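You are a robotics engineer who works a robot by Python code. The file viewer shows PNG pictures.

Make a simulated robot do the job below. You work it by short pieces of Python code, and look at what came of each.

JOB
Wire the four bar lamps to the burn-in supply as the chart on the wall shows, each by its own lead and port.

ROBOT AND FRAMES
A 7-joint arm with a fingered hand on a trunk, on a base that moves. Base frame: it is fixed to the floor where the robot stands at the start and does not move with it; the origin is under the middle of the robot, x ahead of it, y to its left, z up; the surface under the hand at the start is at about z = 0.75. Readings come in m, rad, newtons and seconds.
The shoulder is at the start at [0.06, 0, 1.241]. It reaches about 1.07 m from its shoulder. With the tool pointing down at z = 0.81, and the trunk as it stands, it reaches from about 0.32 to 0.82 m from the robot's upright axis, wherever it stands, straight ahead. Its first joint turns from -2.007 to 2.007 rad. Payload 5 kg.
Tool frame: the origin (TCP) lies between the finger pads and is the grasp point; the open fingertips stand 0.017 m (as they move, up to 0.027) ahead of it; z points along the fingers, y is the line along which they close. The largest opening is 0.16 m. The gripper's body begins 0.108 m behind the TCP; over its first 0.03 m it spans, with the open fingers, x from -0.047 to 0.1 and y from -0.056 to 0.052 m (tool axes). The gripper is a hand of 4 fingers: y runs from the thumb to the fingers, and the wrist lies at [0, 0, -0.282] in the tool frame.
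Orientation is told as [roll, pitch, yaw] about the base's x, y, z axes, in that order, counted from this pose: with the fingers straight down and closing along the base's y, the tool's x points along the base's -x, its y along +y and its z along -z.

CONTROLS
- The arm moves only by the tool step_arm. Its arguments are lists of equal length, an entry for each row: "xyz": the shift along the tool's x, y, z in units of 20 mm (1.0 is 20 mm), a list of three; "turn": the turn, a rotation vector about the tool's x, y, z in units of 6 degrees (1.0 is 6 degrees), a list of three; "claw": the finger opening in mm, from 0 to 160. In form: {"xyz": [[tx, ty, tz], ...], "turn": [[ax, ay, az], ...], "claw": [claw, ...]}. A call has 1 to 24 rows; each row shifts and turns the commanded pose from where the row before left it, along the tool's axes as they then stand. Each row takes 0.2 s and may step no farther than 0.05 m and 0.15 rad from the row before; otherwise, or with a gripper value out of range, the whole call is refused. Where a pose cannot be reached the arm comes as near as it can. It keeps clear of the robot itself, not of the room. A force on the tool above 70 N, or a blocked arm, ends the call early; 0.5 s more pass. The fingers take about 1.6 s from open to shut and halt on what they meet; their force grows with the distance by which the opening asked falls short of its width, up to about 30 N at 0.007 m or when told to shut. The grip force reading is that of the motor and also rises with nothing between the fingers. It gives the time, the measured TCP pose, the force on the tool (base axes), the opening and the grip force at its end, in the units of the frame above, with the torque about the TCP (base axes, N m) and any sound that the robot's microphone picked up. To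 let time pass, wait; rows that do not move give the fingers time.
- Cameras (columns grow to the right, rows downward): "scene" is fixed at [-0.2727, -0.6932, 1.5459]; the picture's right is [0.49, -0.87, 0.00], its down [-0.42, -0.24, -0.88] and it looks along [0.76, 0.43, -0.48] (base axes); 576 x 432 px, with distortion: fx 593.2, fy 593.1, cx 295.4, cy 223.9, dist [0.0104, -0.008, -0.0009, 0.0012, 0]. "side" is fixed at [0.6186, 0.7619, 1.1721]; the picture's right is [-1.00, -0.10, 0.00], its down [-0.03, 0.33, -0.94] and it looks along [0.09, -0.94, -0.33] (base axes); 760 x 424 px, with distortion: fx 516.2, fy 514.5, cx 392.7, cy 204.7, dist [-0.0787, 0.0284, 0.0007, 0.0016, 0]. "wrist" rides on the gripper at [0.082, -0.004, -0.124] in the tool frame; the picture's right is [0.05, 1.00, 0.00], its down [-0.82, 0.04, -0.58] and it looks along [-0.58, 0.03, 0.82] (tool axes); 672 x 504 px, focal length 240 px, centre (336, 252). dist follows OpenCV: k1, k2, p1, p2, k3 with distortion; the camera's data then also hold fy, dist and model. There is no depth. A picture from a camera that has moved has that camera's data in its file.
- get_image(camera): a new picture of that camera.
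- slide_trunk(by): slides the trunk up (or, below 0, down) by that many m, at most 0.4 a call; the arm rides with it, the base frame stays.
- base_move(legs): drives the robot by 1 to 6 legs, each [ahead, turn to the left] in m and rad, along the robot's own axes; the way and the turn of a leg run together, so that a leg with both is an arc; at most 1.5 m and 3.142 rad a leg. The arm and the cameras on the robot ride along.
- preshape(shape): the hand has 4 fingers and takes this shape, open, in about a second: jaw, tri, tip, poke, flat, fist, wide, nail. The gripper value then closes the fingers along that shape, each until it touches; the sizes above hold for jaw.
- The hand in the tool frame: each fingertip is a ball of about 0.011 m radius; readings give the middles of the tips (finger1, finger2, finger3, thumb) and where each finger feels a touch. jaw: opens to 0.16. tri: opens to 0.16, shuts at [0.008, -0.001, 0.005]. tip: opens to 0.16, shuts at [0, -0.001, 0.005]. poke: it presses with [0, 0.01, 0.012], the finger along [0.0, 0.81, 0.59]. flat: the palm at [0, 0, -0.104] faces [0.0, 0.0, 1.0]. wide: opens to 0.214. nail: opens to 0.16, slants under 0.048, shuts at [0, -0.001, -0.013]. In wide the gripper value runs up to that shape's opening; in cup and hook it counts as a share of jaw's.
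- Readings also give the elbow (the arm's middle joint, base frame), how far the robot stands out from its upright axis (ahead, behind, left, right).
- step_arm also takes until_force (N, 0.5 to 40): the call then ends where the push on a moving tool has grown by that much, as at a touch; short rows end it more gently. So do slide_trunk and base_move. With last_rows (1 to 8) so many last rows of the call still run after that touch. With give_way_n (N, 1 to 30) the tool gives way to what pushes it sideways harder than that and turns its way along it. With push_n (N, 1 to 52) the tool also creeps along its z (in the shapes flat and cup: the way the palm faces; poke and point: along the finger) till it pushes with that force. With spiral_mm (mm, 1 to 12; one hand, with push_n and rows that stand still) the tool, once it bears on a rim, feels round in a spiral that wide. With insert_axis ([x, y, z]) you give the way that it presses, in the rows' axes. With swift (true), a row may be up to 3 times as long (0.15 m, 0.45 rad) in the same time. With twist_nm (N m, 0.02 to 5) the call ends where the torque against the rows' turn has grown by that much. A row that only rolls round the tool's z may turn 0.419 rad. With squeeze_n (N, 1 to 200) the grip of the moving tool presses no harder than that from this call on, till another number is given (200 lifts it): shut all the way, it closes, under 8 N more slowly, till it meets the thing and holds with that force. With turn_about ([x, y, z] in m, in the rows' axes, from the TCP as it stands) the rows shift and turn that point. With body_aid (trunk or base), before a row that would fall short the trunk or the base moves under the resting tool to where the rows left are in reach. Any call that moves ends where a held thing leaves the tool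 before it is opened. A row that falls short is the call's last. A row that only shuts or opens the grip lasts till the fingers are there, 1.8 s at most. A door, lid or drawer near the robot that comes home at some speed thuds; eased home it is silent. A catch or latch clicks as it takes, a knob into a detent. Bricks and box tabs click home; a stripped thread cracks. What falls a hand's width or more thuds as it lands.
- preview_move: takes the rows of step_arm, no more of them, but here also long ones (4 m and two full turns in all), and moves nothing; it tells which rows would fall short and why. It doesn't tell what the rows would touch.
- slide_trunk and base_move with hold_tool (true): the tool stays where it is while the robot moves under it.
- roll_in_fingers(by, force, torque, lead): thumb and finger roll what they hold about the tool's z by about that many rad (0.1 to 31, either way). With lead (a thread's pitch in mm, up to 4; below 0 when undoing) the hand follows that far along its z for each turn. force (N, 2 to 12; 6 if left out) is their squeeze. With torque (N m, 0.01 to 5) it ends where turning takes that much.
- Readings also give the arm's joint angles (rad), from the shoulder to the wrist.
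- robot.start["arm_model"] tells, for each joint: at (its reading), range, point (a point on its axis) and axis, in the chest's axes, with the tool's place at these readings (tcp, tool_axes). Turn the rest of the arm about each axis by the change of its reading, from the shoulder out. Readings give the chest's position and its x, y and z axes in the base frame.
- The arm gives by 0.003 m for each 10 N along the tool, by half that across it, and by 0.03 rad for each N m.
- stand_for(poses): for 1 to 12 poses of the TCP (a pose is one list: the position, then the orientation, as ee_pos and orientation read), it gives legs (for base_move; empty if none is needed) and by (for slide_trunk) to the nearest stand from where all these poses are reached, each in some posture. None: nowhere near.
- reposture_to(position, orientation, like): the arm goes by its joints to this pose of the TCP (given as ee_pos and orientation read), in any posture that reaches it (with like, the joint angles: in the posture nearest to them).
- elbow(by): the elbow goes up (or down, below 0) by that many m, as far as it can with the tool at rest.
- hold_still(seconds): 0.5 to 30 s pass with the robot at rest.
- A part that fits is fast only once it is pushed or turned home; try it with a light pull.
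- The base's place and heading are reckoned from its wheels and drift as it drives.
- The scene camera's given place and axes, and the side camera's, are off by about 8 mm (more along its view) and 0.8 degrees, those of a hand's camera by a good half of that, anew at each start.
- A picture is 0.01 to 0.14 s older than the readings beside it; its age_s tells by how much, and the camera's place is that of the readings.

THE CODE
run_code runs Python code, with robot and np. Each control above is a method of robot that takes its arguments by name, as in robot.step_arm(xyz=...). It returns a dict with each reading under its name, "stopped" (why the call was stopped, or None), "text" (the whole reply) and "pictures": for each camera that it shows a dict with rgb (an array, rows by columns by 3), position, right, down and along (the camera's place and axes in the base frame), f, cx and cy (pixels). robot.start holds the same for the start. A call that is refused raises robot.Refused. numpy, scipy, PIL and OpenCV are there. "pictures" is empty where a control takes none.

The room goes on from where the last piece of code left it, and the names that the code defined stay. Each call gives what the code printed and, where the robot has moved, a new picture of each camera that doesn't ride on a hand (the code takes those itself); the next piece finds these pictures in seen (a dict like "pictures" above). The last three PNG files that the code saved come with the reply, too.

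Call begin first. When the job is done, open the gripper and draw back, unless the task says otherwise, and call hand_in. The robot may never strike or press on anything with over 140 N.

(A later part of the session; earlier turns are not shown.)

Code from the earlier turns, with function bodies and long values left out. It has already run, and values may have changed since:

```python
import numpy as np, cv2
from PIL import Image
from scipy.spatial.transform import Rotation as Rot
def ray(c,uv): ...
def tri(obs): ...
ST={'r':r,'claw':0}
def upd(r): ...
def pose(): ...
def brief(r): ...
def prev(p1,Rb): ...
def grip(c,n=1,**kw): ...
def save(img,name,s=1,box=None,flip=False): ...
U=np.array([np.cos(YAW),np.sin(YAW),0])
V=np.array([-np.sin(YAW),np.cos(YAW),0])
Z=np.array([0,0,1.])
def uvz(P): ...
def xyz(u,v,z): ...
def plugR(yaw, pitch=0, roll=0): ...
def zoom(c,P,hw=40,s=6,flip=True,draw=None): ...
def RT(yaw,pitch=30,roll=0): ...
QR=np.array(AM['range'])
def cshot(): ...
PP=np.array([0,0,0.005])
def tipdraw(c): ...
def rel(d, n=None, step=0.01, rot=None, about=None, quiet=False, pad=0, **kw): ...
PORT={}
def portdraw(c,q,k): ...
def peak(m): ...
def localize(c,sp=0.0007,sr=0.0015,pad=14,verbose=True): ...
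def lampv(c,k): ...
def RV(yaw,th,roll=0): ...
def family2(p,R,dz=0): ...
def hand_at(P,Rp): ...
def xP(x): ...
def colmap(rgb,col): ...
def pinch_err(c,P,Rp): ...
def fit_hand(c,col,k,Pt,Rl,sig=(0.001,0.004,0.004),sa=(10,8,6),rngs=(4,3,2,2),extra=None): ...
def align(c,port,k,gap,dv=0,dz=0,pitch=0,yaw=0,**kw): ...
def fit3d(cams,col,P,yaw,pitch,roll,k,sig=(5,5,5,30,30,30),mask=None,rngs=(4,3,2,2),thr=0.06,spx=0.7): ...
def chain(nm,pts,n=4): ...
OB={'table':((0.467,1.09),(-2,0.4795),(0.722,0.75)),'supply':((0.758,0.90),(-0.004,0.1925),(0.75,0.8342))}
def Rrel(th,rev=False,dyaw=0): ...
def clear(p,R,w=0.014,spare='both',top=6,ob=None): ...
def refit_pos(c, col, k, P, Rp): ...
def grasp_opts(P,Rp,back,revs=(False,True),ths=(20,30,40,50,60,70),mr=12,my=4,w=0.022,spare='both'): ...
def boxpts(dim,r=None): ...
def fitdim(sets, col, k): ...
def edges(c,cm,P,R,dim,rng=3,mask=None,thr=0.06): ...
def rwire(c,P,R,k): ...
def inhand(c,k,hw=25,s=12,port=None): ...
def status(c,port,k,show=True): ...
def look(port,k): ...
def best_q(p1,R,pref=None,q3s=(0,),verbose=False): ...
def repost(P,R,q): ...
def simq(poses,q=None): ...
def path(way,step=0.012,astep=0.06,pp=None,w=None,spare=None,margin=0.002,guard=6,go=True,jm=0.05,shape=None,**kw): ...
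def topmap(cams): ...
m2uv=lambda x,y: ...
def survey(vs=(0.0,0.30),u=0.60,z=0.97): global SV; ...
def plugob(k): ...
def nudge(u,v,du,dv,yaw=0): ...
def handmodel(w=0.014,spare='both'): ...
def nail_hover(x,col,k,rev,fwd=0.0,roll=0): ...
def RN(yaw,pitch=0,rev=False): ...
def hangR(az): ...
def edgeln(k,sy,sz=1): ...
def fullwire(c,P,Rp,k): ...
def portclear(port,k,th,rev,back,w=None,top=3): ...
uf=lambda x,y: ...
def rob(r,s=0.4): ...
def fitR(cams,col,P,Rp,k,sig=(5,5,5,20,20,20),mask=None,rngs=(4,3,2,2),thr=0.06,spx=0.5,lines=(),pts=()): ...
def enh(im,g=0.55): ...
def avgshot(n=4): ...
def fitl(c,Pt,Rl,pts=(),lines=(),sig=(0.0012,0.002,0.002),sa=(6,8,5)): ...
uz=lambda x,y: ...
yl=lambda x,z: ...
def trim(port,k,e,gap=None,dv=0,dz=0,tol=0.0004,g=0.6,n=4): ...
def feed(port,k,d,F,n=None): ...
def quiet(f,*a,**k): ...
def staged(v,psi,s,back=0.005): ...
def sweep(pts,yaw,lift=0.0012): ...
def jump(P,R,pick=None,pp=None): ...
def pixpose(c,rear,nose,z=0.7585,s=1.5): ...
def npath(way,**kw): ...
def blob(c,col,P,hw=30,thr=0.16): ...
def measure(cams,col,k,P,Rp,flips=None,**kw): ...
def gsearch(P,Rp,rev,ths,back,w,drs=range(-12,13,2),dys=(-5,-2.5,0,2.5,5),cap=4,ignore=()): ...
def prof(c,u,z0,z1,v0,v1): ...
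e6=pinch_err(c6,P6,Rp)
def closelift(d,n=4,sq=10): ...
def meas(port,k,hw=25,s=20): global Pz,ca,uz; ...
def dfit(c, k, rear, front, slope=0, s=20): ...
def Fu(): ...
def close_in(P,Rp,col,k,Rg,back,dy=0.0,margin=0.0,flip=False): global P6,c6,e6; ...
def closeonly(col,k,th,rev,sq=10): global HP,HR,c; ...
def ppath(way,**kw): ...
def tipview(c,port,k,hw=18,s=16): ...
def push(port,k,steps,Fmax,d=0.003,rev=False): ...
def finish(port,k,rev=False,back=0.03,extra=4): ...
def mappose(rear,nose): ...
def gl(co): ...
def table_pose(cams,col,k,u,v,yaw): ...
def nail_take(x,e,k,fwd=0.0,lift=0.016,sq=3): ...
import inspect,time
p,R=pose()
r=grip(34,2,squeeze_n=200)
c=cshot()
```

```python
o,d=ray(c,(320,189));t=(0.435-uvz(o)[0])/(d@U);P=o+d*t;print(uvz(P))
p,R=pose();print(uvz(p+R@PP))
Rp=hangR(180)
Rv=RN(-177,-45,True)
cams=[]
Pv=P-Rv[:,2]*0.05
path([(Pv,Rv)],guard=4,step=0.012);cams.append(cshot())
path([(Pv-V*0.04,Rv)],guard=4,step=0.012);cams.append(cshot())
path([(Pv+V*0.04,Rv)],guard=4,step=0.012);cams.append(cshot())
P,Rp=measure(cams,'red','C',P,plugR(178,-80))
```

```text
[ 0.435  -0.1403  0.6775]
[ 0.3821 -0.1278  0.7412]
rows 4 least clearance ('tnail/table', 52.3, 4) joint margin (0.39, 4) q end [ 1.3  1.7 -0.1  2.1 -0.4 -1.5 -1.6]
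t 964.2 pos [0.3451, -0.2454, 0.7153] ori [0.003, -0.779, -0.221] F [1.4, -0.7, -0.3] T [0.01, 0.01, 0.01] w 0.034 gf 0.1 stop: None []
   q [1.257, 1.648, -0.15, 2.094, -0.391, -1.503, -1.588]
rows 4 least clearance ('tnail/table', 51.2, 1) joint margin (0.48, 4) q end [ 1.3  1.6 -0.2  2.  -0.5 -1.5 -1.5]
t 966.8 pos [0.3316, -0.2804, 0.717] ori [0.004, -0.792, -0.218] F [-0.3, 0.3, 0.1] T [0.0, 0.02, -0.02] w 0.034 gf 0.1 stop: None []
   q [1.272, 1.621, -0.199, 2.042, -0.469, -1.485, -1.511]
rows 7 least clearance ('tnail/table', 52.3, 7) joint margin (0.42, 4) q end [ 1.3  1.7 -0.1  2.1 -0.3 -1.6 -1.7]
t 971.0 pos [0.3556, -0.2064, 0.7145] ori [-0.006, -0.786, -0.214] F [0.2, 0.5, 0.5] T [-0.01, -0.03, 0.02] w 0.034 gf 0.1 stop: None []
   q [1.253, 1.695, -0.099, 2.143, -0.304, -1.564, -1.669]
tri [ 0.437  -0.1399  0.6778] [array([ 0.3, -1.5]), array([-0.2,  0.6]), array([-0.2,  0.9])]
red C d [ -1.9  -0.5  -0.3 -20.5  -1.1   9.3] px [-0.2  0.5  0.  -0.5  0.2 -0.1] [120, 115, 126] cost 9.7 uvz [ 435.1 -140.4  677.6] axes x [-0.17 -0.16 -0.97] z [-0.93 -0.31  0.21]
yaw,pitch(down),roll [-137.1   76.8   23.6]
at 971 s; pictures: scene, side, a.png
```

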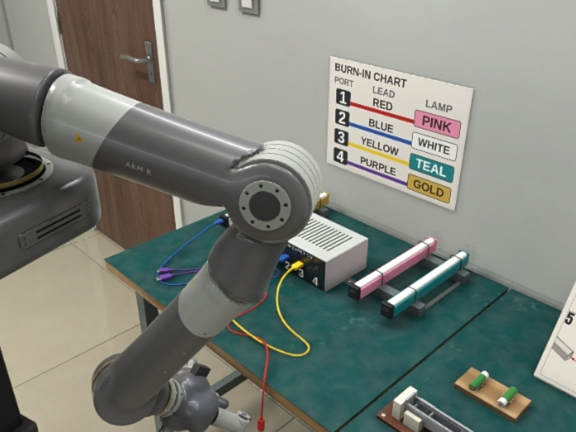

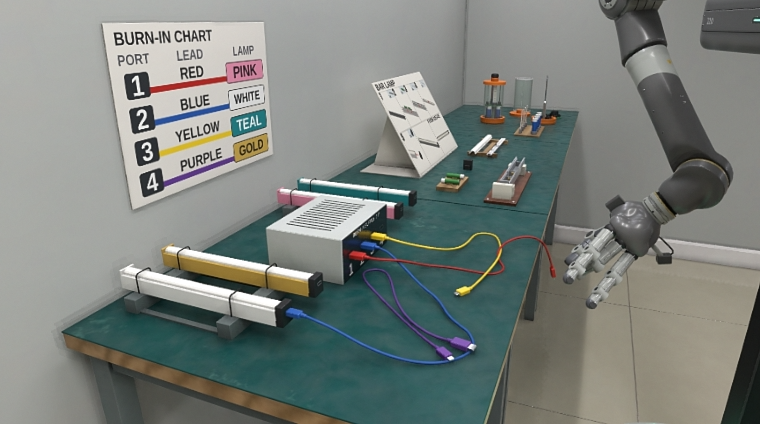

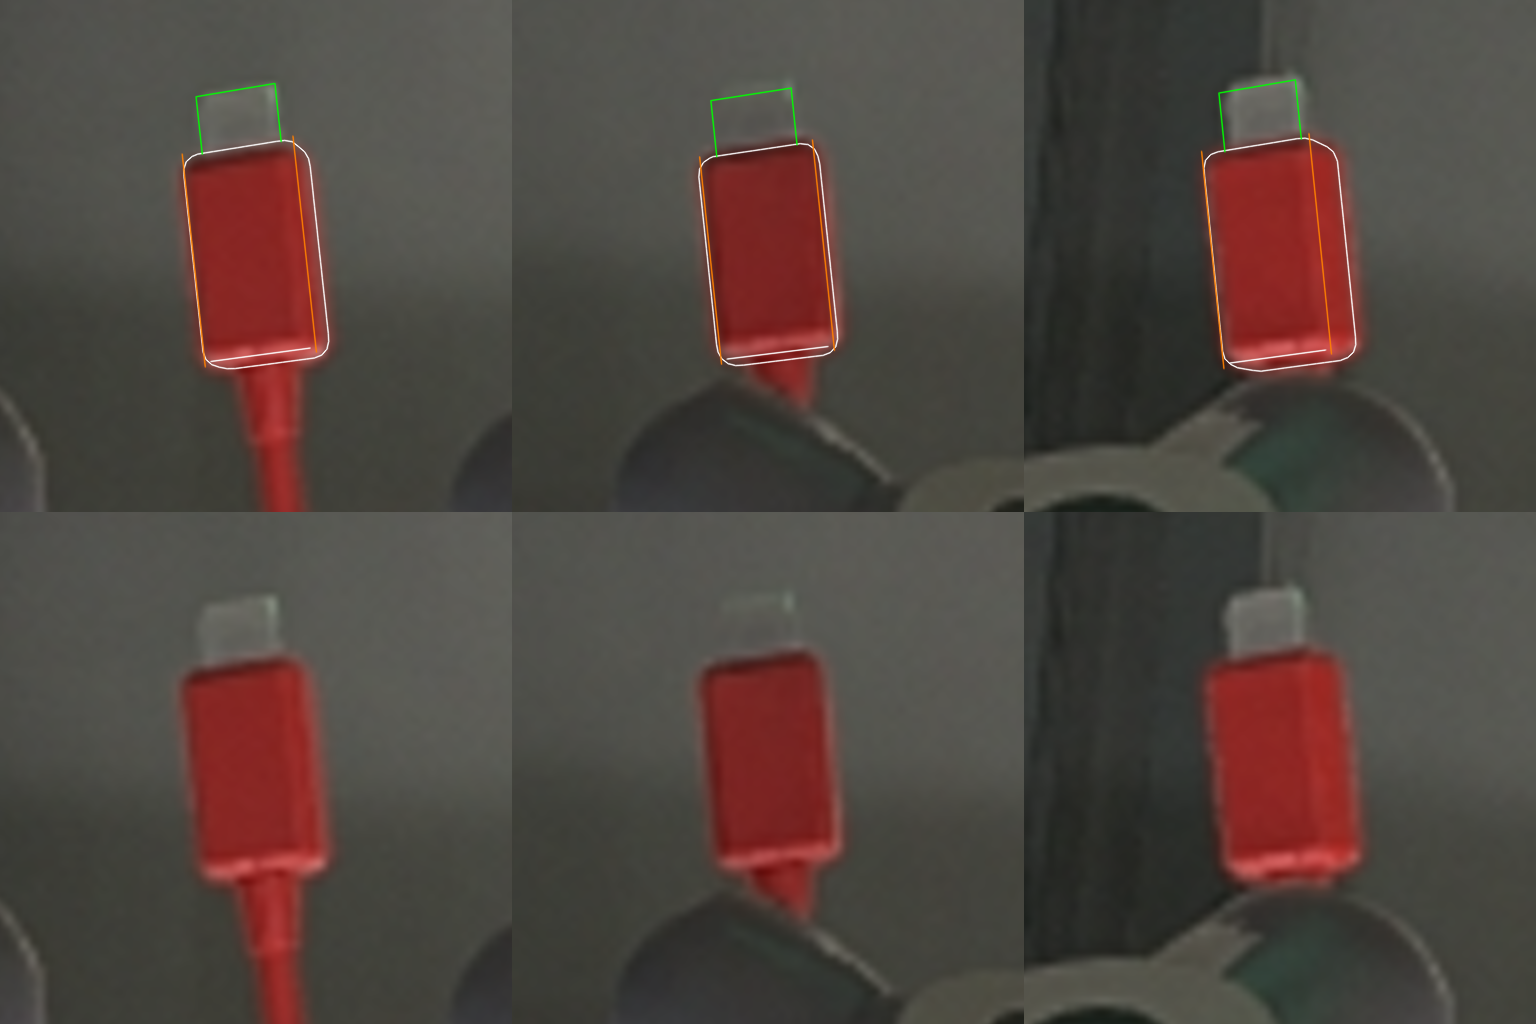

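```python
G=gsearch(P,Rp,True,(45,50,55,60),0.004,0.026)
for th in (45,50,55,60):
    print(th,portclear('pink','C',th,True,0.004))
for th in (50,55):
    Rg=Rp@Rrel(th,True);print(uvz(Rg[:,2]).round(2),uvz(Rg[:,1]).round(2));best_q(P-Rg@PP,Rg,verbose=True)
print(OB)
```

```text
th 45 dr 0 dy 0 [('thumb/table', 19.9), ('f3in/table', 38.5), ('tnail/table', 45.4)]
th 50 dr 0 dy 0 [('thumb/table', 17.2), ('f3in/table', 36.6), ('tnail/table', 46.6)]
th 55 dr 0 dy 0 [('thumb/table', 14.4), ('f3in/table', 34.1), ('f3open/table', 43.8)]
th 60 dr 0 dy 0 [('thumb/table', 11.6), ('f3in/table', 31.7), ('f3open/table', 40.0)]
45 [('f1in/teal_top', -2.5), ('f1in/teal_cap', -2.5), ('f1in/teal', 0.7)]
50 [('f1in/teal_cap', -1.2), ('f1in/teal_top', -0.8), ('fnail/pink_cap', 2.2)]
55 [('f1in/teal_top', 0.7), ('f1in/teal_cap', 0.7), ('fnail/pink_cap', 2.0)]
60 [('fnail/pink_cap', 1.9), ('f1in/teal_top', 2.1), ('f1in/teal_cap', 2.1)]
[ 0.47  0.08 -0.88] [-0.34  0.94 -0.09]
    [ 1.18  1.53  0.    2.05 -0.39 -0.92 -2.08]
    [1.18 1.53 0.   2.05 2.27 0.92 0.58]
[ 0.39  0.05 -0.92] [-0.34  0.94 -0.09]
    [ 1.1   1.5   0.    2.06 -0.29 -0.85 -2.11]
    [1.1  1.5  0.   2.06 2.41 0.85 0.59]
{'table': ((0.467, 1.09), (-2, 0.4795), (0.722, 0.75)), 'supply': ((0.758, 0.9), (-0.004, 0.1925), (0.75, 0.8342)), 'white': ((0.758, 1.03), (np.float64(0.35179460274010677), np.float64(0.3767946027401068)), (0.778, 0.804)), 'gold': ((0.758, 1.03), (np.float64(0.26188318613605777), np.float64(0.2868831861360578)), (0.778, 0.804)), 'pink': ((0.758, 1.03), (np.float64(-0.09792418421800879), np.float64(-0.0729241842180088)), (0.778, 0.804)), 'teal': ((0.758, 1.03), (np.float64(-0.18781192481604486), np.float64(-0.16281192481604484)), (0.778, 0.804)), 'white_plug': ((np.float64(0.736), 0.758), (np.float64(0.3580446027401068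), np.float64(0.37054460274010675)), (np.float64(0.79165), np.float64(0.79915))), 'white_boot': ((np.float64(0.727), 0.758), (np.float64(0.3612946027401068), np.float64(0.3672946027401068)), (0.7924, 0.7984)), 'p2_plug': ((np.float64(0.732), 0.758), (np.float64(0.10960163801111536), np.float64(0.12560163801111537)), (np.float64(0.79115), np.float64(0.79965))), 'p2_boot': ((np.float64(0.723), 0.758), (np.float64(0.11460163801111536), np.float64(0.12060163801111537)), (0.7924, 0.7984)), 'white_top': ((0.758, 1.03), (np.float64(0.35479460274010677), np.float64(0.3737946027401068)), (0.778, 0.808)), 'white_cap': ((0.758, 0.772), (np.float64(0.35129460274010677), np.float64(0.3772946027401068)), (0.778, 0.808)), 'gold_top': ((0.758, 1.03), (np.float64(0.26488318613605777), np.float64(0.2838831861360578)), (0.778, 0.808)), 'gold_cap': ((0.758, 0.772), (np.float64(0.26138318613605777), np.float64(0.2873831861360578)), (0.778, 0.808)), 'pink_top': ((0.758, 1.03), (np.float64(-0.09492418421800879), np.float64(-0.0759241842180088)), (0.778, 0.808)), 'pink_cap': ((0.758, 0.772), (np.float64(-0.09842418421800879), np.float64(-0.0724241842180088)), (0.778, 0.808)), 'teal_top': ((0.758, 1.03), (np.float64(-0.18481192481604486), np.float64(-0.16581192481604484)), (0.778, 0.808)), 'teal_cap': ((0.758, 0.772), (np.float64(-0.18831192481604486), np.float64(-0.16231192481604484)), (0.778, 0.808)), 'p1_plug': ((np.float64(0.732), 0.758), (np.float64(0.15556676344907325), np.float64(0.17156676344907326)), (np.float64(0.79115), np.float64(0.79965))), 'p1_boot': ((np.float64(0.723), 0.758), (np.float64(0.16056676344907325), np.float64(0.16656676344907326)), (0.7924, 0.7984)), 'p3_plug': ((np.float64(0.732), 0.758), (np.float64(0.06359460661860195), np.float64(0.07959460661860196)), (np.float64(0.79115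), np.float64(0.79965))), 'p3_boot': ((np.float64(0.723), 0.758), (np.float64(0.06859460661860195), np.float64(0.07459460661860196)), (0.7924, 0.7984)), 'rig': ((0.54, 0.64), (-0.56, -0.315), (0.75, 0.8)), 'cells': ((0.64, 0.73), (-0.5, -0.35), (0.75, 0.78))}
at 971 s; pictures: none, as the robot has not moved
```

```python
th=57;back=0.004
Rg=Rp@Rrel(th,True);Pg=P-Rp[:,0]*back
path([(Pg-Rg[:,2]*0.03+Rp[:,2]*0.035,Rg)],guard=4,step=0.012)
r=grip(26,1)
path([(Pg-Rg[:,2]*0.016+Rp[:,2]*0.012,Rg)],guard=3,step=0.008)
c=cshot();P1=refit_pos(c,'red','C',P,Rp);print((pinch_err(c,P1,Rp)*1000).round(1))
save(np.hstack([zoom(c,P1,70,5,flip=False,draw=fullwire(c,P1,Rp,'C')+tipdraw(c))]),'a.png')
```

```text
rows 9 least clearance ('tnail/table', 51.1, 1) joint margin (0.37, 4) q end [ 0.8  1.4 -0.2  2.2 -0.3 -1.1 -1.7]
t 973.9 pos [0.3357, -0.2512, 0.7232] ori [-0.098, -0.362, 0.103] F [0.1, 0.0, 0.1] T [0.0, -0.02, 0.03] w 0.034 gf 0.1 stop: None []
   q [0.85, 1.447, -0.241, 2.201, -0.319, -1.072, -1.735]
rows 5 least clearance ('thumb/table', 29.0, 5) joint margin (0.38, 4) q end [ 0.8  1.5 -0.2  2.1 -0.3 -1.  -1.7]
t 976.8 pos [0.3616, -0.2512, 0.7031] ori [-0.097, -0.364, 0.111] F [-0.7, 0.0, -0.1] T [0.03, 0.0, 0.04] w 0.0259 gf 0.1 stop: None []
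   q [0.813, 1.482, -0.204, 2.126, -0.297, -1.018, -1.733]
shift [-0.44  0.44] 128
[-16.2  -1.7  22.1]
at 977 s; pictures: scene, side, a.png
```

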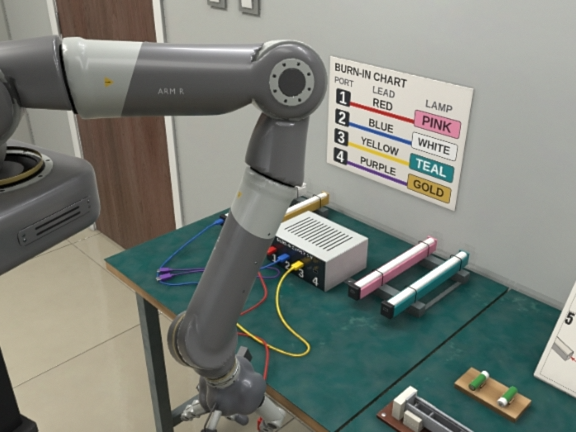

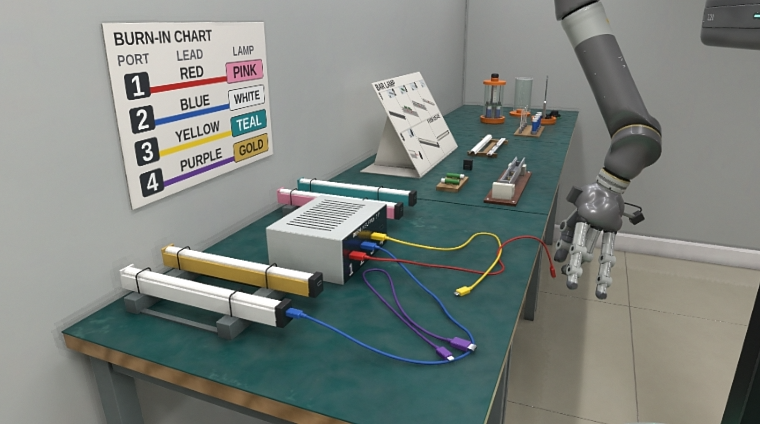

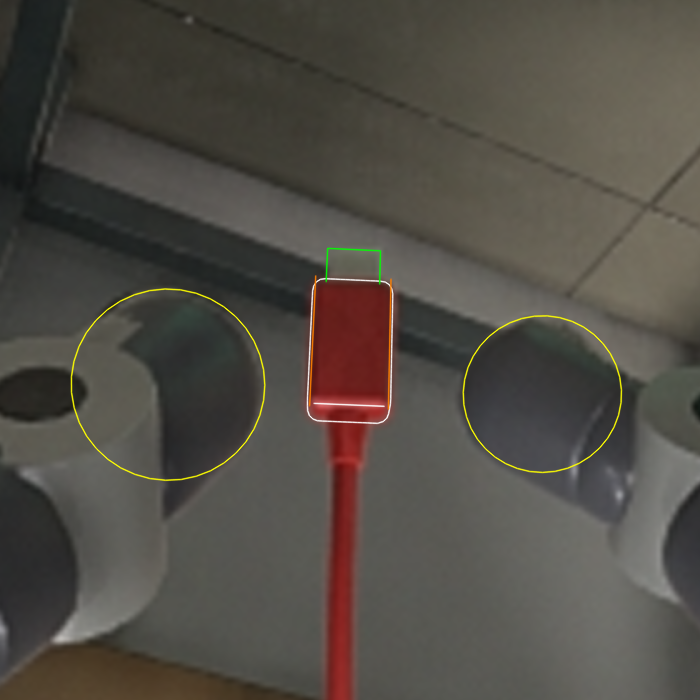

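```python
cams.append(c)
P,Rp=fitR(cams,'red',P,Rp,'C',rngs=(3,2,2))
Rg=Rp@Rrel(th,True)
close_in(P,Rp,'red','C',Rg,back)
```

```text
red C d [ 0.9  0.  -0.3 -1.5  1.7  0.1] px [-0.2  0.5  0.3 -0.5  0.1 -0.1 -0.1  0.2] [119, 114, 125, 125] cost 13.4 uvz [ 436.  -140.4  677.2] axes x [-0.14 -0.15 -0.98] z [-0.92 -0.34  0.18]
rows 3 least clearance ('thumb/table', 16.2, 3) joint margin (0.45, 4) q end [ 0.8  1.5 -0.2  2.1 -0.3 -1.  -1.7]
t 978.3 pos [0.3761, -0.2531, 0.6959] ori [-0.098, -0.389, 0.138] F [1.0, -0.7, 0.7] T [-0.01, -0.02, 0.01] w 0.0259 gf 0.1 stop: None []
   q [0.812, 1.497, -0.197, 2.089, -0.325, -1.016, -1.726]
shift [-0.84  0.6 ] 139
pinch err [-12.6   0.2   7. ]
shift [ 1.06 -0.37] 145
pinch err [-4.7 -1.2  1.8]
shift [-0.67 -0.19] 147
pinch err [-4.7 -0.6  0.3]
t 981.6 pos [0.3802, -0.2521, 0.6868] ori [-0.098, -0.389, 0.138] F [-0.3, 0.6, 0.5] T [-0.02, 0.02, -0.01] w 0.0257 gf 0.0 stop: None ['mean force: [0.16, -0.01, -0.04]']
at 982 s; pictures: scene, side, a.png
```

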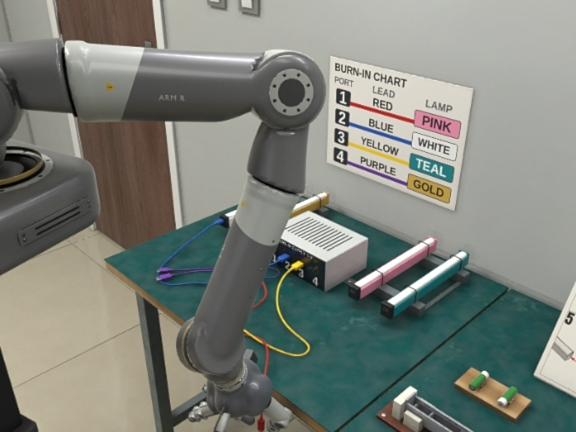

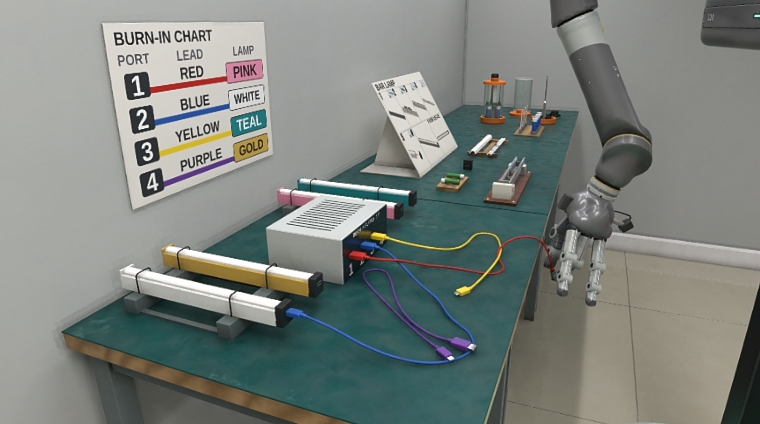

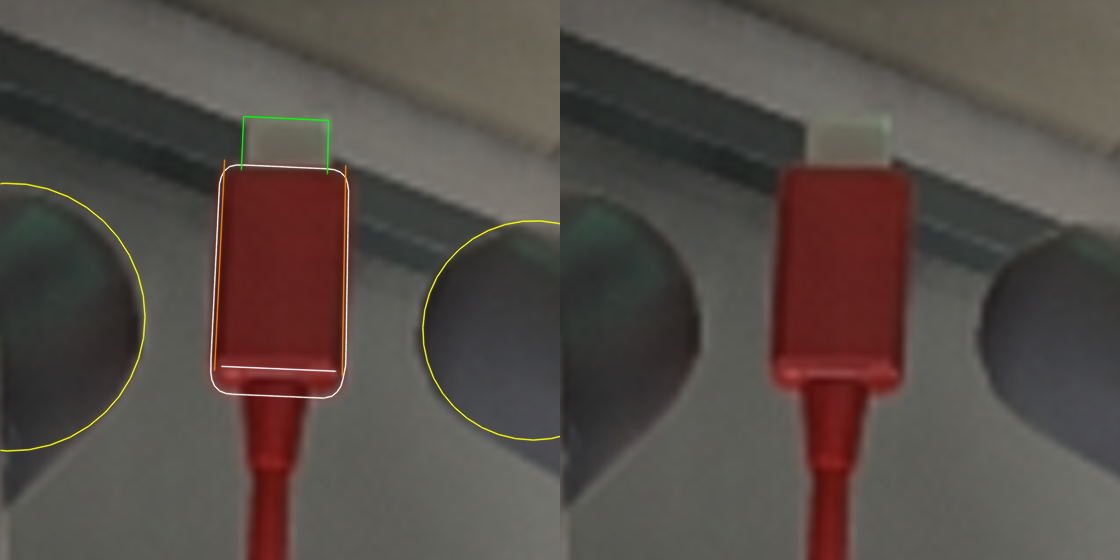

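```python
closeonly('red','C',th,True)
HR=Rrel(th,True).T;HP=PP-HR@np.array([e6[0],0,e6[2]]);HP,HR=fit_hand(c,'red','C',HP,HR,sig=(.002,.002,.0001),sa=(4,1,6))
print('rel',Rot.from_matrix(HR.T@Rrel(th,True).T).as_euler('xyz',degrees=True).round(1),(HR.T@(PP-HP)*1000).round(1))
save(enh(inhand(c,'C',34,9),0.7),'a.png')
```

```text
t 983.5 pos [0.3802, -0.2521, 0.6868] ori [-0.098, -0.389, 0.138] F [-0.1, 0.1, -0.7] T [-0.02, -0.01, -0.02] w 0.0092 gf 9.7 stop: None ['mean force: [-0.15, 0.0, -0.1]', 'touch: [-, [0.0005, 0.0068, 0.0063], -, [0.0003, -0.0065, 0.0049]]']
hand fit d [ 0.4  0.2 -0.5  0.1  3.5  1.9] 80 med 0.05
rel [-0.  -3.5 -1.9] [-5.2  0.   0.5]
hand fit d [ 0.1  0.2 -0.  -0.   3.2  1.3] 78 med 0.06
rel [ 0.  -3.2 -1.3] [-4.9 -0.1  0. ]
at 984 s; pictures: scene, side, a.png
```

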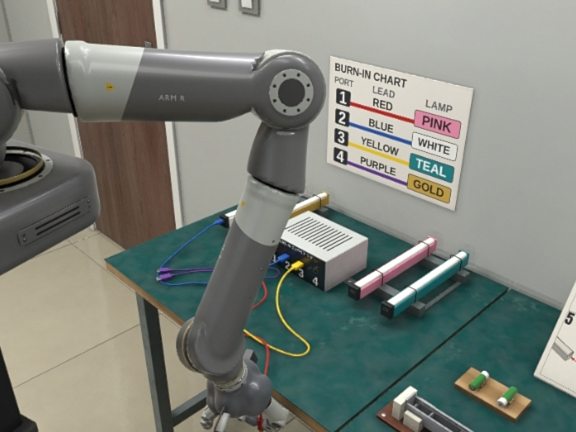

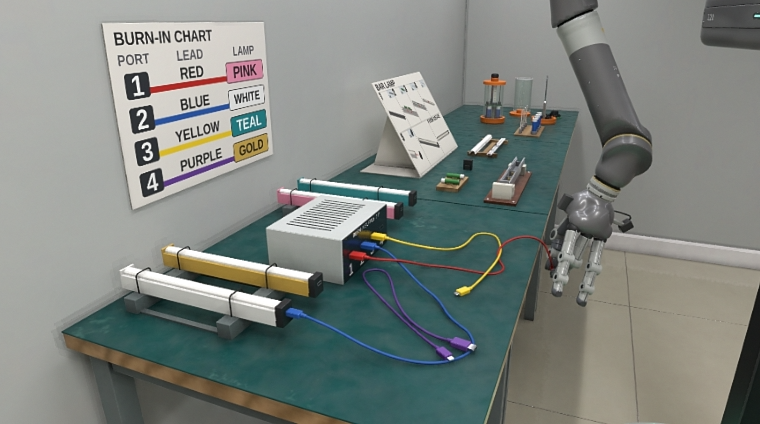

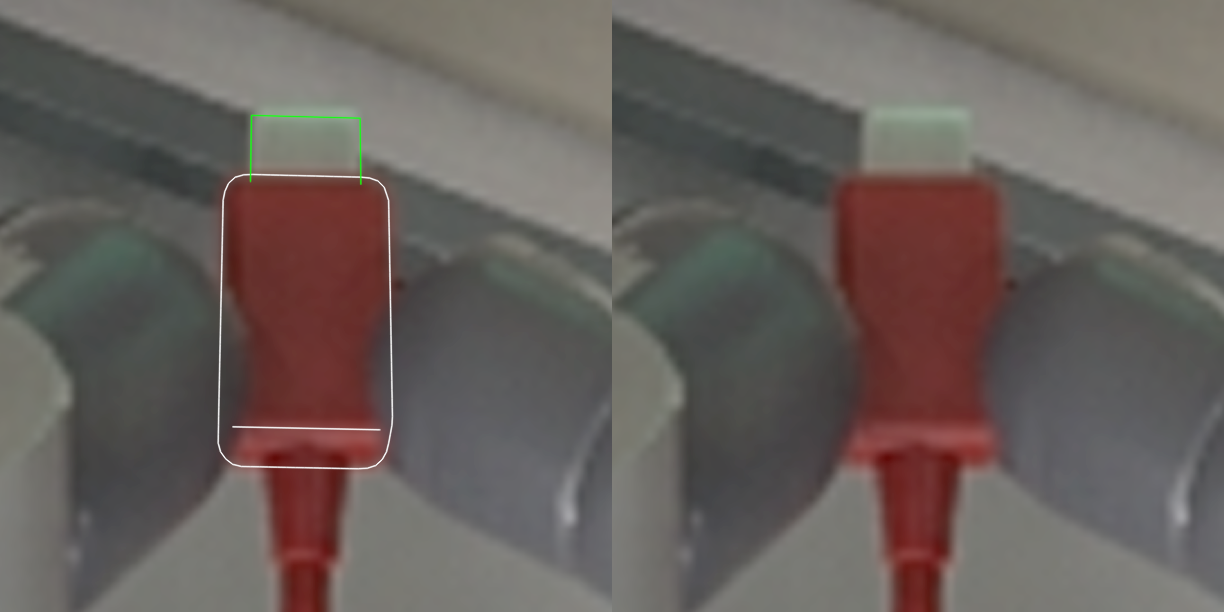

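```python
print(QR.round(2))
way=[((0.42,-0.145,0.70),-160,-75),((0.405,-0.15,0.76),-160,-60),((0.43,-0.17,0.83),-150,-45),((0.51,-0.2,0.86),-100,-35),((0.60,-0.17,0.86),-45,-30),((0.67,-0.1,0.85),0,-25)]
ppath(way,step=0.02,astep=0.1,go=False)
for n in range(1,len(way)): ppath(way[:n],step=0.02,astep=0.1,go=False)
```

```text
[[-1.95  1.95]
 [-0.31  2.71]
 [-2.57  2.57]
 [ 0.03  2.57]
 [-2.86  2.86]
 [-2.86  2.86]
 [-3.    3.  ]]
rows 37 least clearance ('thumb/table', 19.4, 1) joint margin (-0.82, 5) q end [ 0.6  1.1 -0.1  2.1 -3.7  0.8 -1.7]
rows 2 least clearance ('thumb/table', 19.4, 1) joint margin (0.48, 4) q end [ 0.8  1.4 -0.2  2.1 -0.5 -0.7 -1.6]
rows 6 least clearance ('thumb/table', 19.4, 1) joint margin (0.39, 4) q end [ 0.7  1.2 -0.2  2.2 -0.7 -0.3 -1.5]
rows 10 least clearance ('thumb/table', 19.4, 1) joint margin (0.39, 4) q end [ 0.8  1.   0.   2.1 -1.   0.3 -1.7]
rows 19 least clearance ('thumb/table', 19.4, 1) joint margin (0.39, 4) q end [ 0.4  1.  -0.2  2.1 -1.4  0.3 -1.9]
rows 29 least clearance ('thumb/table', 19.4, 1) joint margin (-0.02, 5) q end [ 0.4  1.  -0.1  2.2 -2.9  0.6 -1.5]
at 984 s; pictures: none, as the robot has not moved
```

```python
print({k:v for k,v in ST['r'].items() if k.startswith('chest') or k.startswith('trunk') or k=='elbow'})
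Pe=PORT['pink']-U*0.02;Re=plugR(0)@HR.T
for dz in (0,0.08,0.16,0.24):
    print('dz',dz)
    best_q(Pe-Re@HP+Z*dz,Re,q3s=(-1.2,-0.8,-0.4,0,0.4,0.8,1.2),verbose=True)
```

```text
{'elbow': [0.4101, -0.2845, 1.3125], 'trunk travel left (down, up)': [-0.941, 0.049], 'chest position': [0.0889, 0.0001, 1.3315], 'chest axes': [[1.0, -0.0013, 0.0], [0.0013, 1.0, 0.0001], [0.0, -0.0001, 1.0]]}
dz 0
    [ 0.13  1.57 -0.4   1.84  2.62  1.55 -1.58]
    [ 0.13  1.57 -0.4   1.84  0.39 -1.55  2.47]
    [ 0.61  1.47  0.    1.84  0.12 -1.44  1.93]
    [ 0.61  1.47  0.    1.84  2.44  1.44 -2.04]
    [ 1.09  1.57  0.4   1.84 -0.12 -1.21  1.35]
    [ 1.09  1.57  0.4   1.84  2.35  1.21 -2.46]
    [ 1.63  1.94  0.8   1.84 -0.26 -0.85  0.5 ]
dz 0.08
    [-0.34  1.7  -0.8   2.03  2.75  1.57 -1.02]
    [ 0.15  1.35 -0.4   2.03  2.53  1.54 -1.61]
    [ 0.15  1.35 -0.4   2.03  0.3  -1.54  2.43]
    [ 0.61  1.26  0.    2.03  0.11 -1.41  1.92]
    [ 0.61  1.26  0.    2.03  2.44  1.41 -2.02]
    [ 1.07  1.35  0.4   2.03 -0.04 -1.23  1.39]
    [ 1.07  1.35  0.4   2.03  2.43  1.23 -2.43]
    [ 1.56  1.7   0.8   2.03 -0.09 -0.96  0.62]
dz 0.16
    [-0.83  2.32 -1.2   2.18  0.64 -1.53 -2.31]
    [-0.26  1.41 -0.8   2.18  2.55  1.59 -1.16]
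    [-0.26  1.41 -0.8   2.18  0.35 -1.59  2.92]
    [ 0.18  1.12 -0.4   2.18  2.47  1.46 -1.63]
    [ 0.18  1.12 -0.4   2.18  0.17 -1.46  2.36]
    [ 0.61  1.04  0.    2.18  0.07 -1.33  1.92]
    [ 0.61  1.04  0.    2.18  2.46  1.33 -1.97]
    [ 1.04  1.12  0.4   2.18  0.02 -1.19  1.46]
    [ 1.04  1.12  0.4   2.18  2.51  1.19 -2.34]
    [ 1.48  1.41  0.8   2.18  0.05 -1.02  0.8 ]
    [ 1.48  1.41  0.8   2.18  2.64  1.02 -2.89]
dz 0.24
    [-0.58  1.73 -1.2   2.29  2.49  1.69 -0.61]
    [-0.58  1.73 -1.2   2.29  0.38 -1.69 -2.72]
    [-0.19  1.1  -0.8   2.29  2.41  1.48 -1.25]
    [-0.19  1.1  -0.8   2.29  0.12 -1.48  2.74]
    [ 0.21  0.87 -0.4   2.3   2.43  1.32 -1.6 ]
    [ 0.21  0.87 -0.4   2.29  0.03 -1.32  2.28]
    [ 0.61  0.81  0.    2.29  0.01 -1.2   1.91]
    [ 0.61  0.81  0.    2.3   2.49  1.2  -1.89]
    [ 1.01  0.87  0.4   2.29  0.03 -1.09  1.53]
    [ 1.01  0.87  0.4   2.3   2.58  1.09 -2.2 ]
    [ 1.41  1.1   0.8   2.29  0.13 -0.99  1.  ]
    [ 1.41  1.1   0.8   2.3   2.74  0.99 -2.67]
    [ 1.8   1.73  1.2   2.29  0.45 -1.01  0.03]
at 984 s; pictures: none, as the robot has not moved
```

```python
r=grip(26,2,squeeze_n=200);brief(r)
path([(Pg-Rg[:,2]*0.016+Rp[:,2]*0.012,Rg),(Pg-Rg[:,2]*0.04+Rp[:,2]*0.04,Rg),(xyz(0.42,-0.15,0.86),RT(10,0)),(xyz(0.48,-0.15,0.98),RT(0,0))],guard=4,step=0.02,astep=0.1,go=False)
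print(Rot.from_matrix(RT(10,0).T@Rg).as_rotvec(degrees=True))
```

```text
t 985.7 pos [0.3803, -0.2521, 0.6868] ori [-0.098, -0.389, 0.138] F [0.8, 0.6, -0.5] T [0.0, 0.0, -0.02] w 0.0253 gf 0.1 stop: None ['mean force: [-0.23, -0.06, 0.02]']
rows 19 least clearance ('thumb/table', 21.2, 1) joint margin (0.23, 4) q end [ 1.1  0.6  0.4  2.3 -0.8  0.4 -1.6]
[  2.6977 -22.8489 -12.2432]
at 986 s; pictures: scene, side
```

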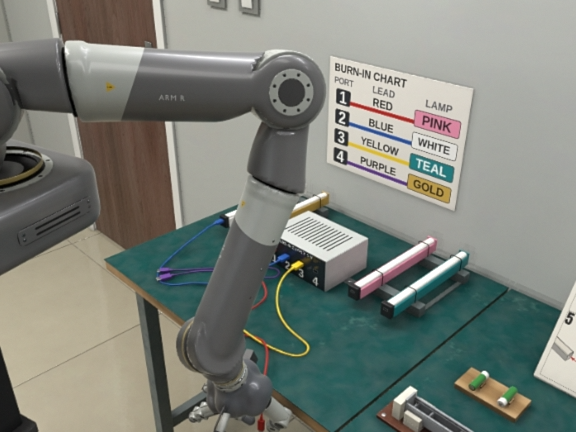

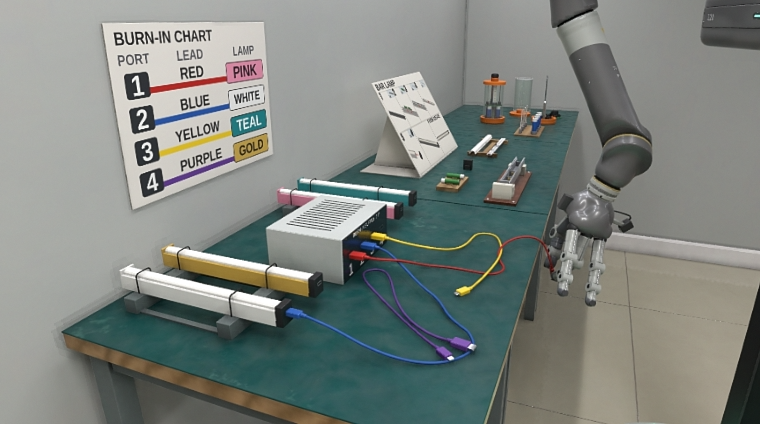

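```python
path([(Pg-Rg[:,2]*0.016+Rp[:,2]*0.012,Rg),(Pg-Rg[:,2]*0.04+Rp[:,2]*0.03,Rg),(xyz(0.40,-0.155,0.80),Rg),(xyz(0.45,-0.15,0.88),RT(10,0)),(xyz(0.53,-0.15,0.95),RT(10,0))],guard=4,step=0.02,astep=0.1)
def simway(q,P0,Ra,way,pp):
    PS=[]
    for P1,Rb in way:
        rv=Rot.from_matrix(Ra.T@Rb).as_rotvec();n=max(1,int(np.ceil(max(np.linalg.norm(P1-P0)/0.02,np.linalg.norm(rv)/0.08))))
        ps=[]
        for i in range(1,n+1):
            Ri=Ra@Rot.from_rotvec(rv*i/n).as_matrix();ps.append((P0+(P1-P0)*i/n-Ri@pp,Ri))
        q,m=simq(ps,q);print('  ',q.round(2),m);P0,Ra=P1,Rb
    return q
way=[((0.42,-0.145,0.70),-160,-75),((0.405,-0.15,0.76),-160,-60),((0.43,-0.17,0.83),-150,-45),((0.51,-0.2,0.86),-100,-35),((0.60,-0.17,0.86),-45,-30),((0.67,-0.1,0.85),0,-25),((0.73,-0.085,0.80),0,0)]
for q in best_q(Pg-Rg@PP,Rg,q3s=(-0.2,0,0.2)):
    if q[4]>1: print(q.round(2));simway(q,Pg,Rg,[(xyz(*w[0]),plugR(w[1],w[2])@HR.T) for w in way],HP)
```

```text
rows 19 least clearance ('thumb/table', 21.2, 1) joint margin (0.19, 4) q end [ 1.1  0.8  0.4  2.1 -0.9  0.5 -1.6]
t 999.8 pos [0.473, -0.2877, 0.9555] ori [0.004, 0.002, -0.095] F [-0.1, -0.2, 0.4] T [0.01, -0.02, 0.02] w 0.0253 gf 0.0 stop: None []
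   q [1.086, 0.752, 0.405, 2.138, -0.878, 0.463, -1.656]
[ 0.8   1.52 -0.2   2.06  2.27  1.02  0.9 ]
   [ 0.81  1.4  -0.19  2.09  2.22  0.73  1.14] (0.48, 4)
   [ 0.69  1.19 -0.18  2.17  2.33  0.31  1.38] (0.39, 4)
   [ 0.72  1.01 -0.01  2.1   2.41 -0.32  1.5 ] (0.4, 4)
   [ 0.35  1.01 -0.21  2.09  1.91 -0.31  1.38] (0.47, 4)
   [ 0.48  1.01 -0.07  2.18  0.62 -0.63  1.85] (0.39, 4)
   [ 0.65  1.07  0.02  2.11 -0.1  -0.76  1.7 ] (0.38, 4)
   [ 0.77  1.47  0.13  1.87  0.04 -1.4   1.75] (0.47, 4)
[1.1  1.49 0.   2.06 2.4  0.82 0.59]
   [1.09 1.38 0.02 2.09 2.48 0.53 0.77] (0.38, 5)
   [ 0.83  1.18 -0.06  2.17  2.76  0.23  0.91] (0.1, 5)
   [ 0.57  1.02 -0.16  2.1   2.9  -0.24  1.03] (-0.04, 5)
   [ 0.15  1.06 -0.43  2.09  2.51 -0.13  0.79] (-0.01, 5)
   [-0.38  1.45 -0.88  2.18  2.34  0.75  0.13] (0.39, 4)
   [-0.43  1.71 -1.    2.11  2.27  1.44 -0.62] (0.38, 4)
   [-0.43  1.94 -0.8   1.87  2.96  1.5  -0.88] (-0.1, 5)
[1.4  1.52 0.2  2.06 2.62 0.67 0.18]
   [1.32 1.4  0.19 2.09 2.83 0.44 0.29] (0.03, 5)
   [0.94 1.18 0.03 2.17 3.21 0.22 0.4 ] (-0.35, 5)
   [ 0.46  1.05 -0.27  2.1   3.42 -0.23  0.56] (-0.55, 5)
   [ 0.09  1.09 -0.48  2.09  3.04 -0.1   0.27] (-0.53, 5)
   [-0.18  1.25 -0.69  2.18  2.61  0.59 -0.27] (-0.15, 5)
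   [-0.22  1.44 -0.81  2.11  2.28  1.24 -0.88] (0.28, 5)
   [-0.21  1.76 -0.66  1.87  2.81  1.56 -1.19] (0.05, 5)
at 1000 s; pictures: scene, side
```

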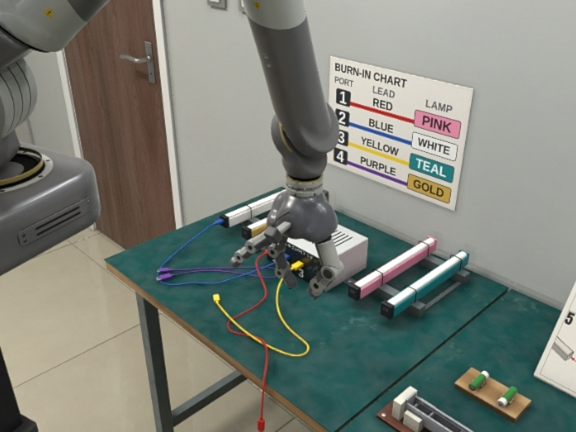

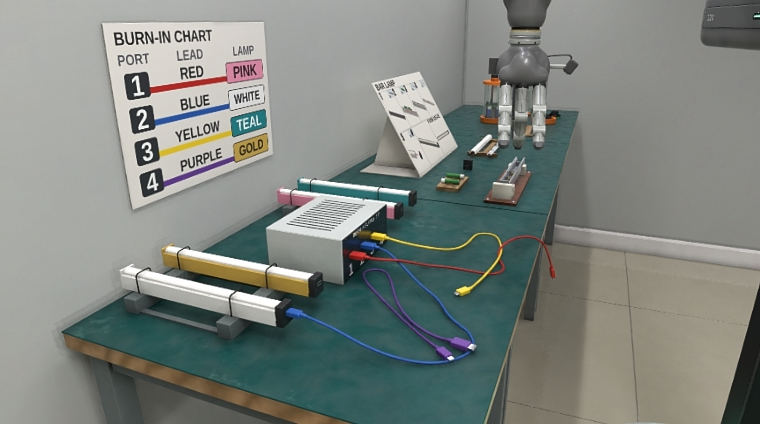

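```python
qg=[q for q in best_q(Pg-Rg@PP,Rg,q3s=(-0.2,)) if q[4]>1][0]
back_way=[(Pg-Rg[:,2]*0.04+Rp[:,2]*0.03,Rg),(xyz(0.40,-0.155,0.80),Rg),(xyz(0.45,-0.15,0.88),RT(10,0)),(xyz(0.53,-0.15,0.95),RT(10,0))]
qu=simway(qg,Pg,Rg,back_way,PP)
repost(xyz(0.53,-0.15,0.95),RT(10,0),qu)
path(back_way[-2::-1],guard=4,step=0.02,astep=0.1,go=False)
```

```text
[ 0.86  1.45 -0.26  2.19  2.17  1.11  0.83] (0.37, 4)
   [ 0.84  1.24 -0.3   2.36  2.11  1.06  0.88] (0.21, 4)
   [ 0.85  0.84  0.03  2.28  2.22 -0.03  1.77] (0.19, 4)
   [ 1.09  0.75  0.4   2.15  2.48 -0.45  1.73] (0.3, 4)
t 1006.4 pos [0.4703, -0.2871, 0.955] ori [0.0, -0.001, -0.098] F [0.5, 0.0, 0.0] T [-0.01, 0.04, 0.02] w 0.0258 gf 0.1 stop: None []
q [1.077, 0.749, 0.389, 2.149, 2.489, -0.44, 1.719]
rows 15 least clearance ('tnail/table', 48.3, 13) joint margin (0.19, 4) q end [ 0.8  1.5 -0.3  2.2  2.1  1.2  0.9]
at 1006 s; pictures: scene, side
```

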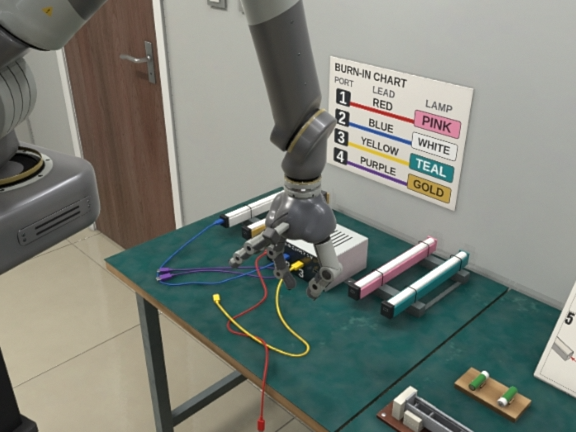

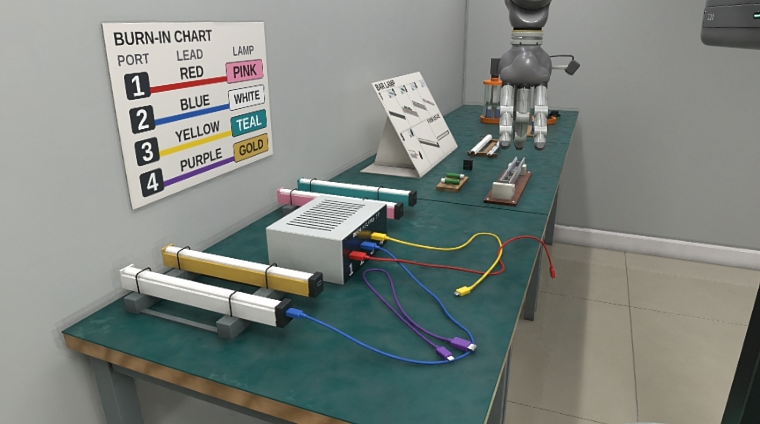

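```python
path(back_way[-2::-1],guard=4,step=0.02,astep=0.1)
cams=[cshot()]
Pv=Pg-Rg[:,2]*0.03+Rp[:,2]*0.03
path([(Pv-Rp[:,1]*0.035,Rg)],guard=4,step=0.012);cams.append(cshot())
path([(Pv+Rp[:,1]*0.035,Rg)],guard=4,step=0.012);cams.append(cshot())
path([(Pv,Rg),(Pg-Rg[:,2]*0.016+Rp[:,2]*0.012,Rg)],guard=3,step=0.012);cams.append(cshot())
P,Rp=fitR(cams,'red',P,Rp,'C',rngs=(5,3,2,2))
save(np.vstack([np.hstack([zoom(c_,P,32,7,flip=False,draw=fullwire(c_,P,Rp,'C') if d else None) for c_ in cams]) for d in (1,0)]),'a.png')
```

```text
rows 15 least clearance ('tnail/table', 48.3, 13) joint margin (0.19, 4) q end [ 0.8  1.5 -0.3  2.2  2.1  1.2  0.9]
t 1017.9 pos [0.3338, -0.2507, 0.7291] ori [-0.097, -0.386, 0.136] F [-0.3, 0.0, 0.0] T [0.04, 0.03, -0.01] w 0.0258 gf 0.0 stop: None []
   q [0.778, 1.471, -0.305, 2.199, 2.164, 1.162, 0.874]
rows 3 least clearance ('tnail/table', 56.7, 1) joint margin (0.35, 4) q end [ 0.7  1.5 -0.3  2.2  2.2  1.2  0.8]
t 1020.3 pos [0.3357, -0.2187, 0.7137] ori [-0.092, -0.394, 0.134] F [-0.3, -0.1, 0.6] T [0.0, -0.03, 0.01] w 0.0258 gf 0.0 stop: None []
   q [0.752, 1.531, -0.264, 2.211, 2.224, 1.222, 0.808]
rows 6 least clearance ('thumb/table', 36.2, 6) joint margin (0.37, 4) q end [ 0.8  1.5 -0.3  2.1  2.1  1.1  1. ]
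t 1024.1 pos [0.3442, -0.2898, 0.7223] ori [-0.093, -0.387, 0.144] F [0.4, -1.2, 0.2] T [-0.04, 0.04, -0.02] w 0.0258 gf 0.1 stop: None []
   q [0.806, 1.457, -0.33, 2.108, 2.096, 1.079, 0.979]
rows 7 least clearance ('thumb/table', 28.9, 7) joint margin (0.4, 4) q end [ 0.7  1.5 -0.3  2.1  2.2  1.1  0.9]
t 1027.5 pos [0.3641, -0.2489, 0.7043] ori [-0.094, -0.394, 0.135] F [-0.8, 0.7, 0.2] T [-0.01, 0.01, 0.01] w 0.0258 gf 0.0 stop: None []
   q [0.744, 1.511, -0.265, 2.115, 2.218, 1.108, 0.929]
red C d [ 2.7  1.  -2.4 -7.8 -3.7 -1.6] px [-0.1 -0.1 -0.1 -0.8 -0.4 -0.2  0.5  1. ] [106, 27, 44, 126] cost 8.1 uvz [ 438.7 -139.3  674.8] axes x [-0.21 -0.15 -0.97] z [-0.85 -0.46  0.25]
at 1028 s; pictures: scene, side, a.png
```

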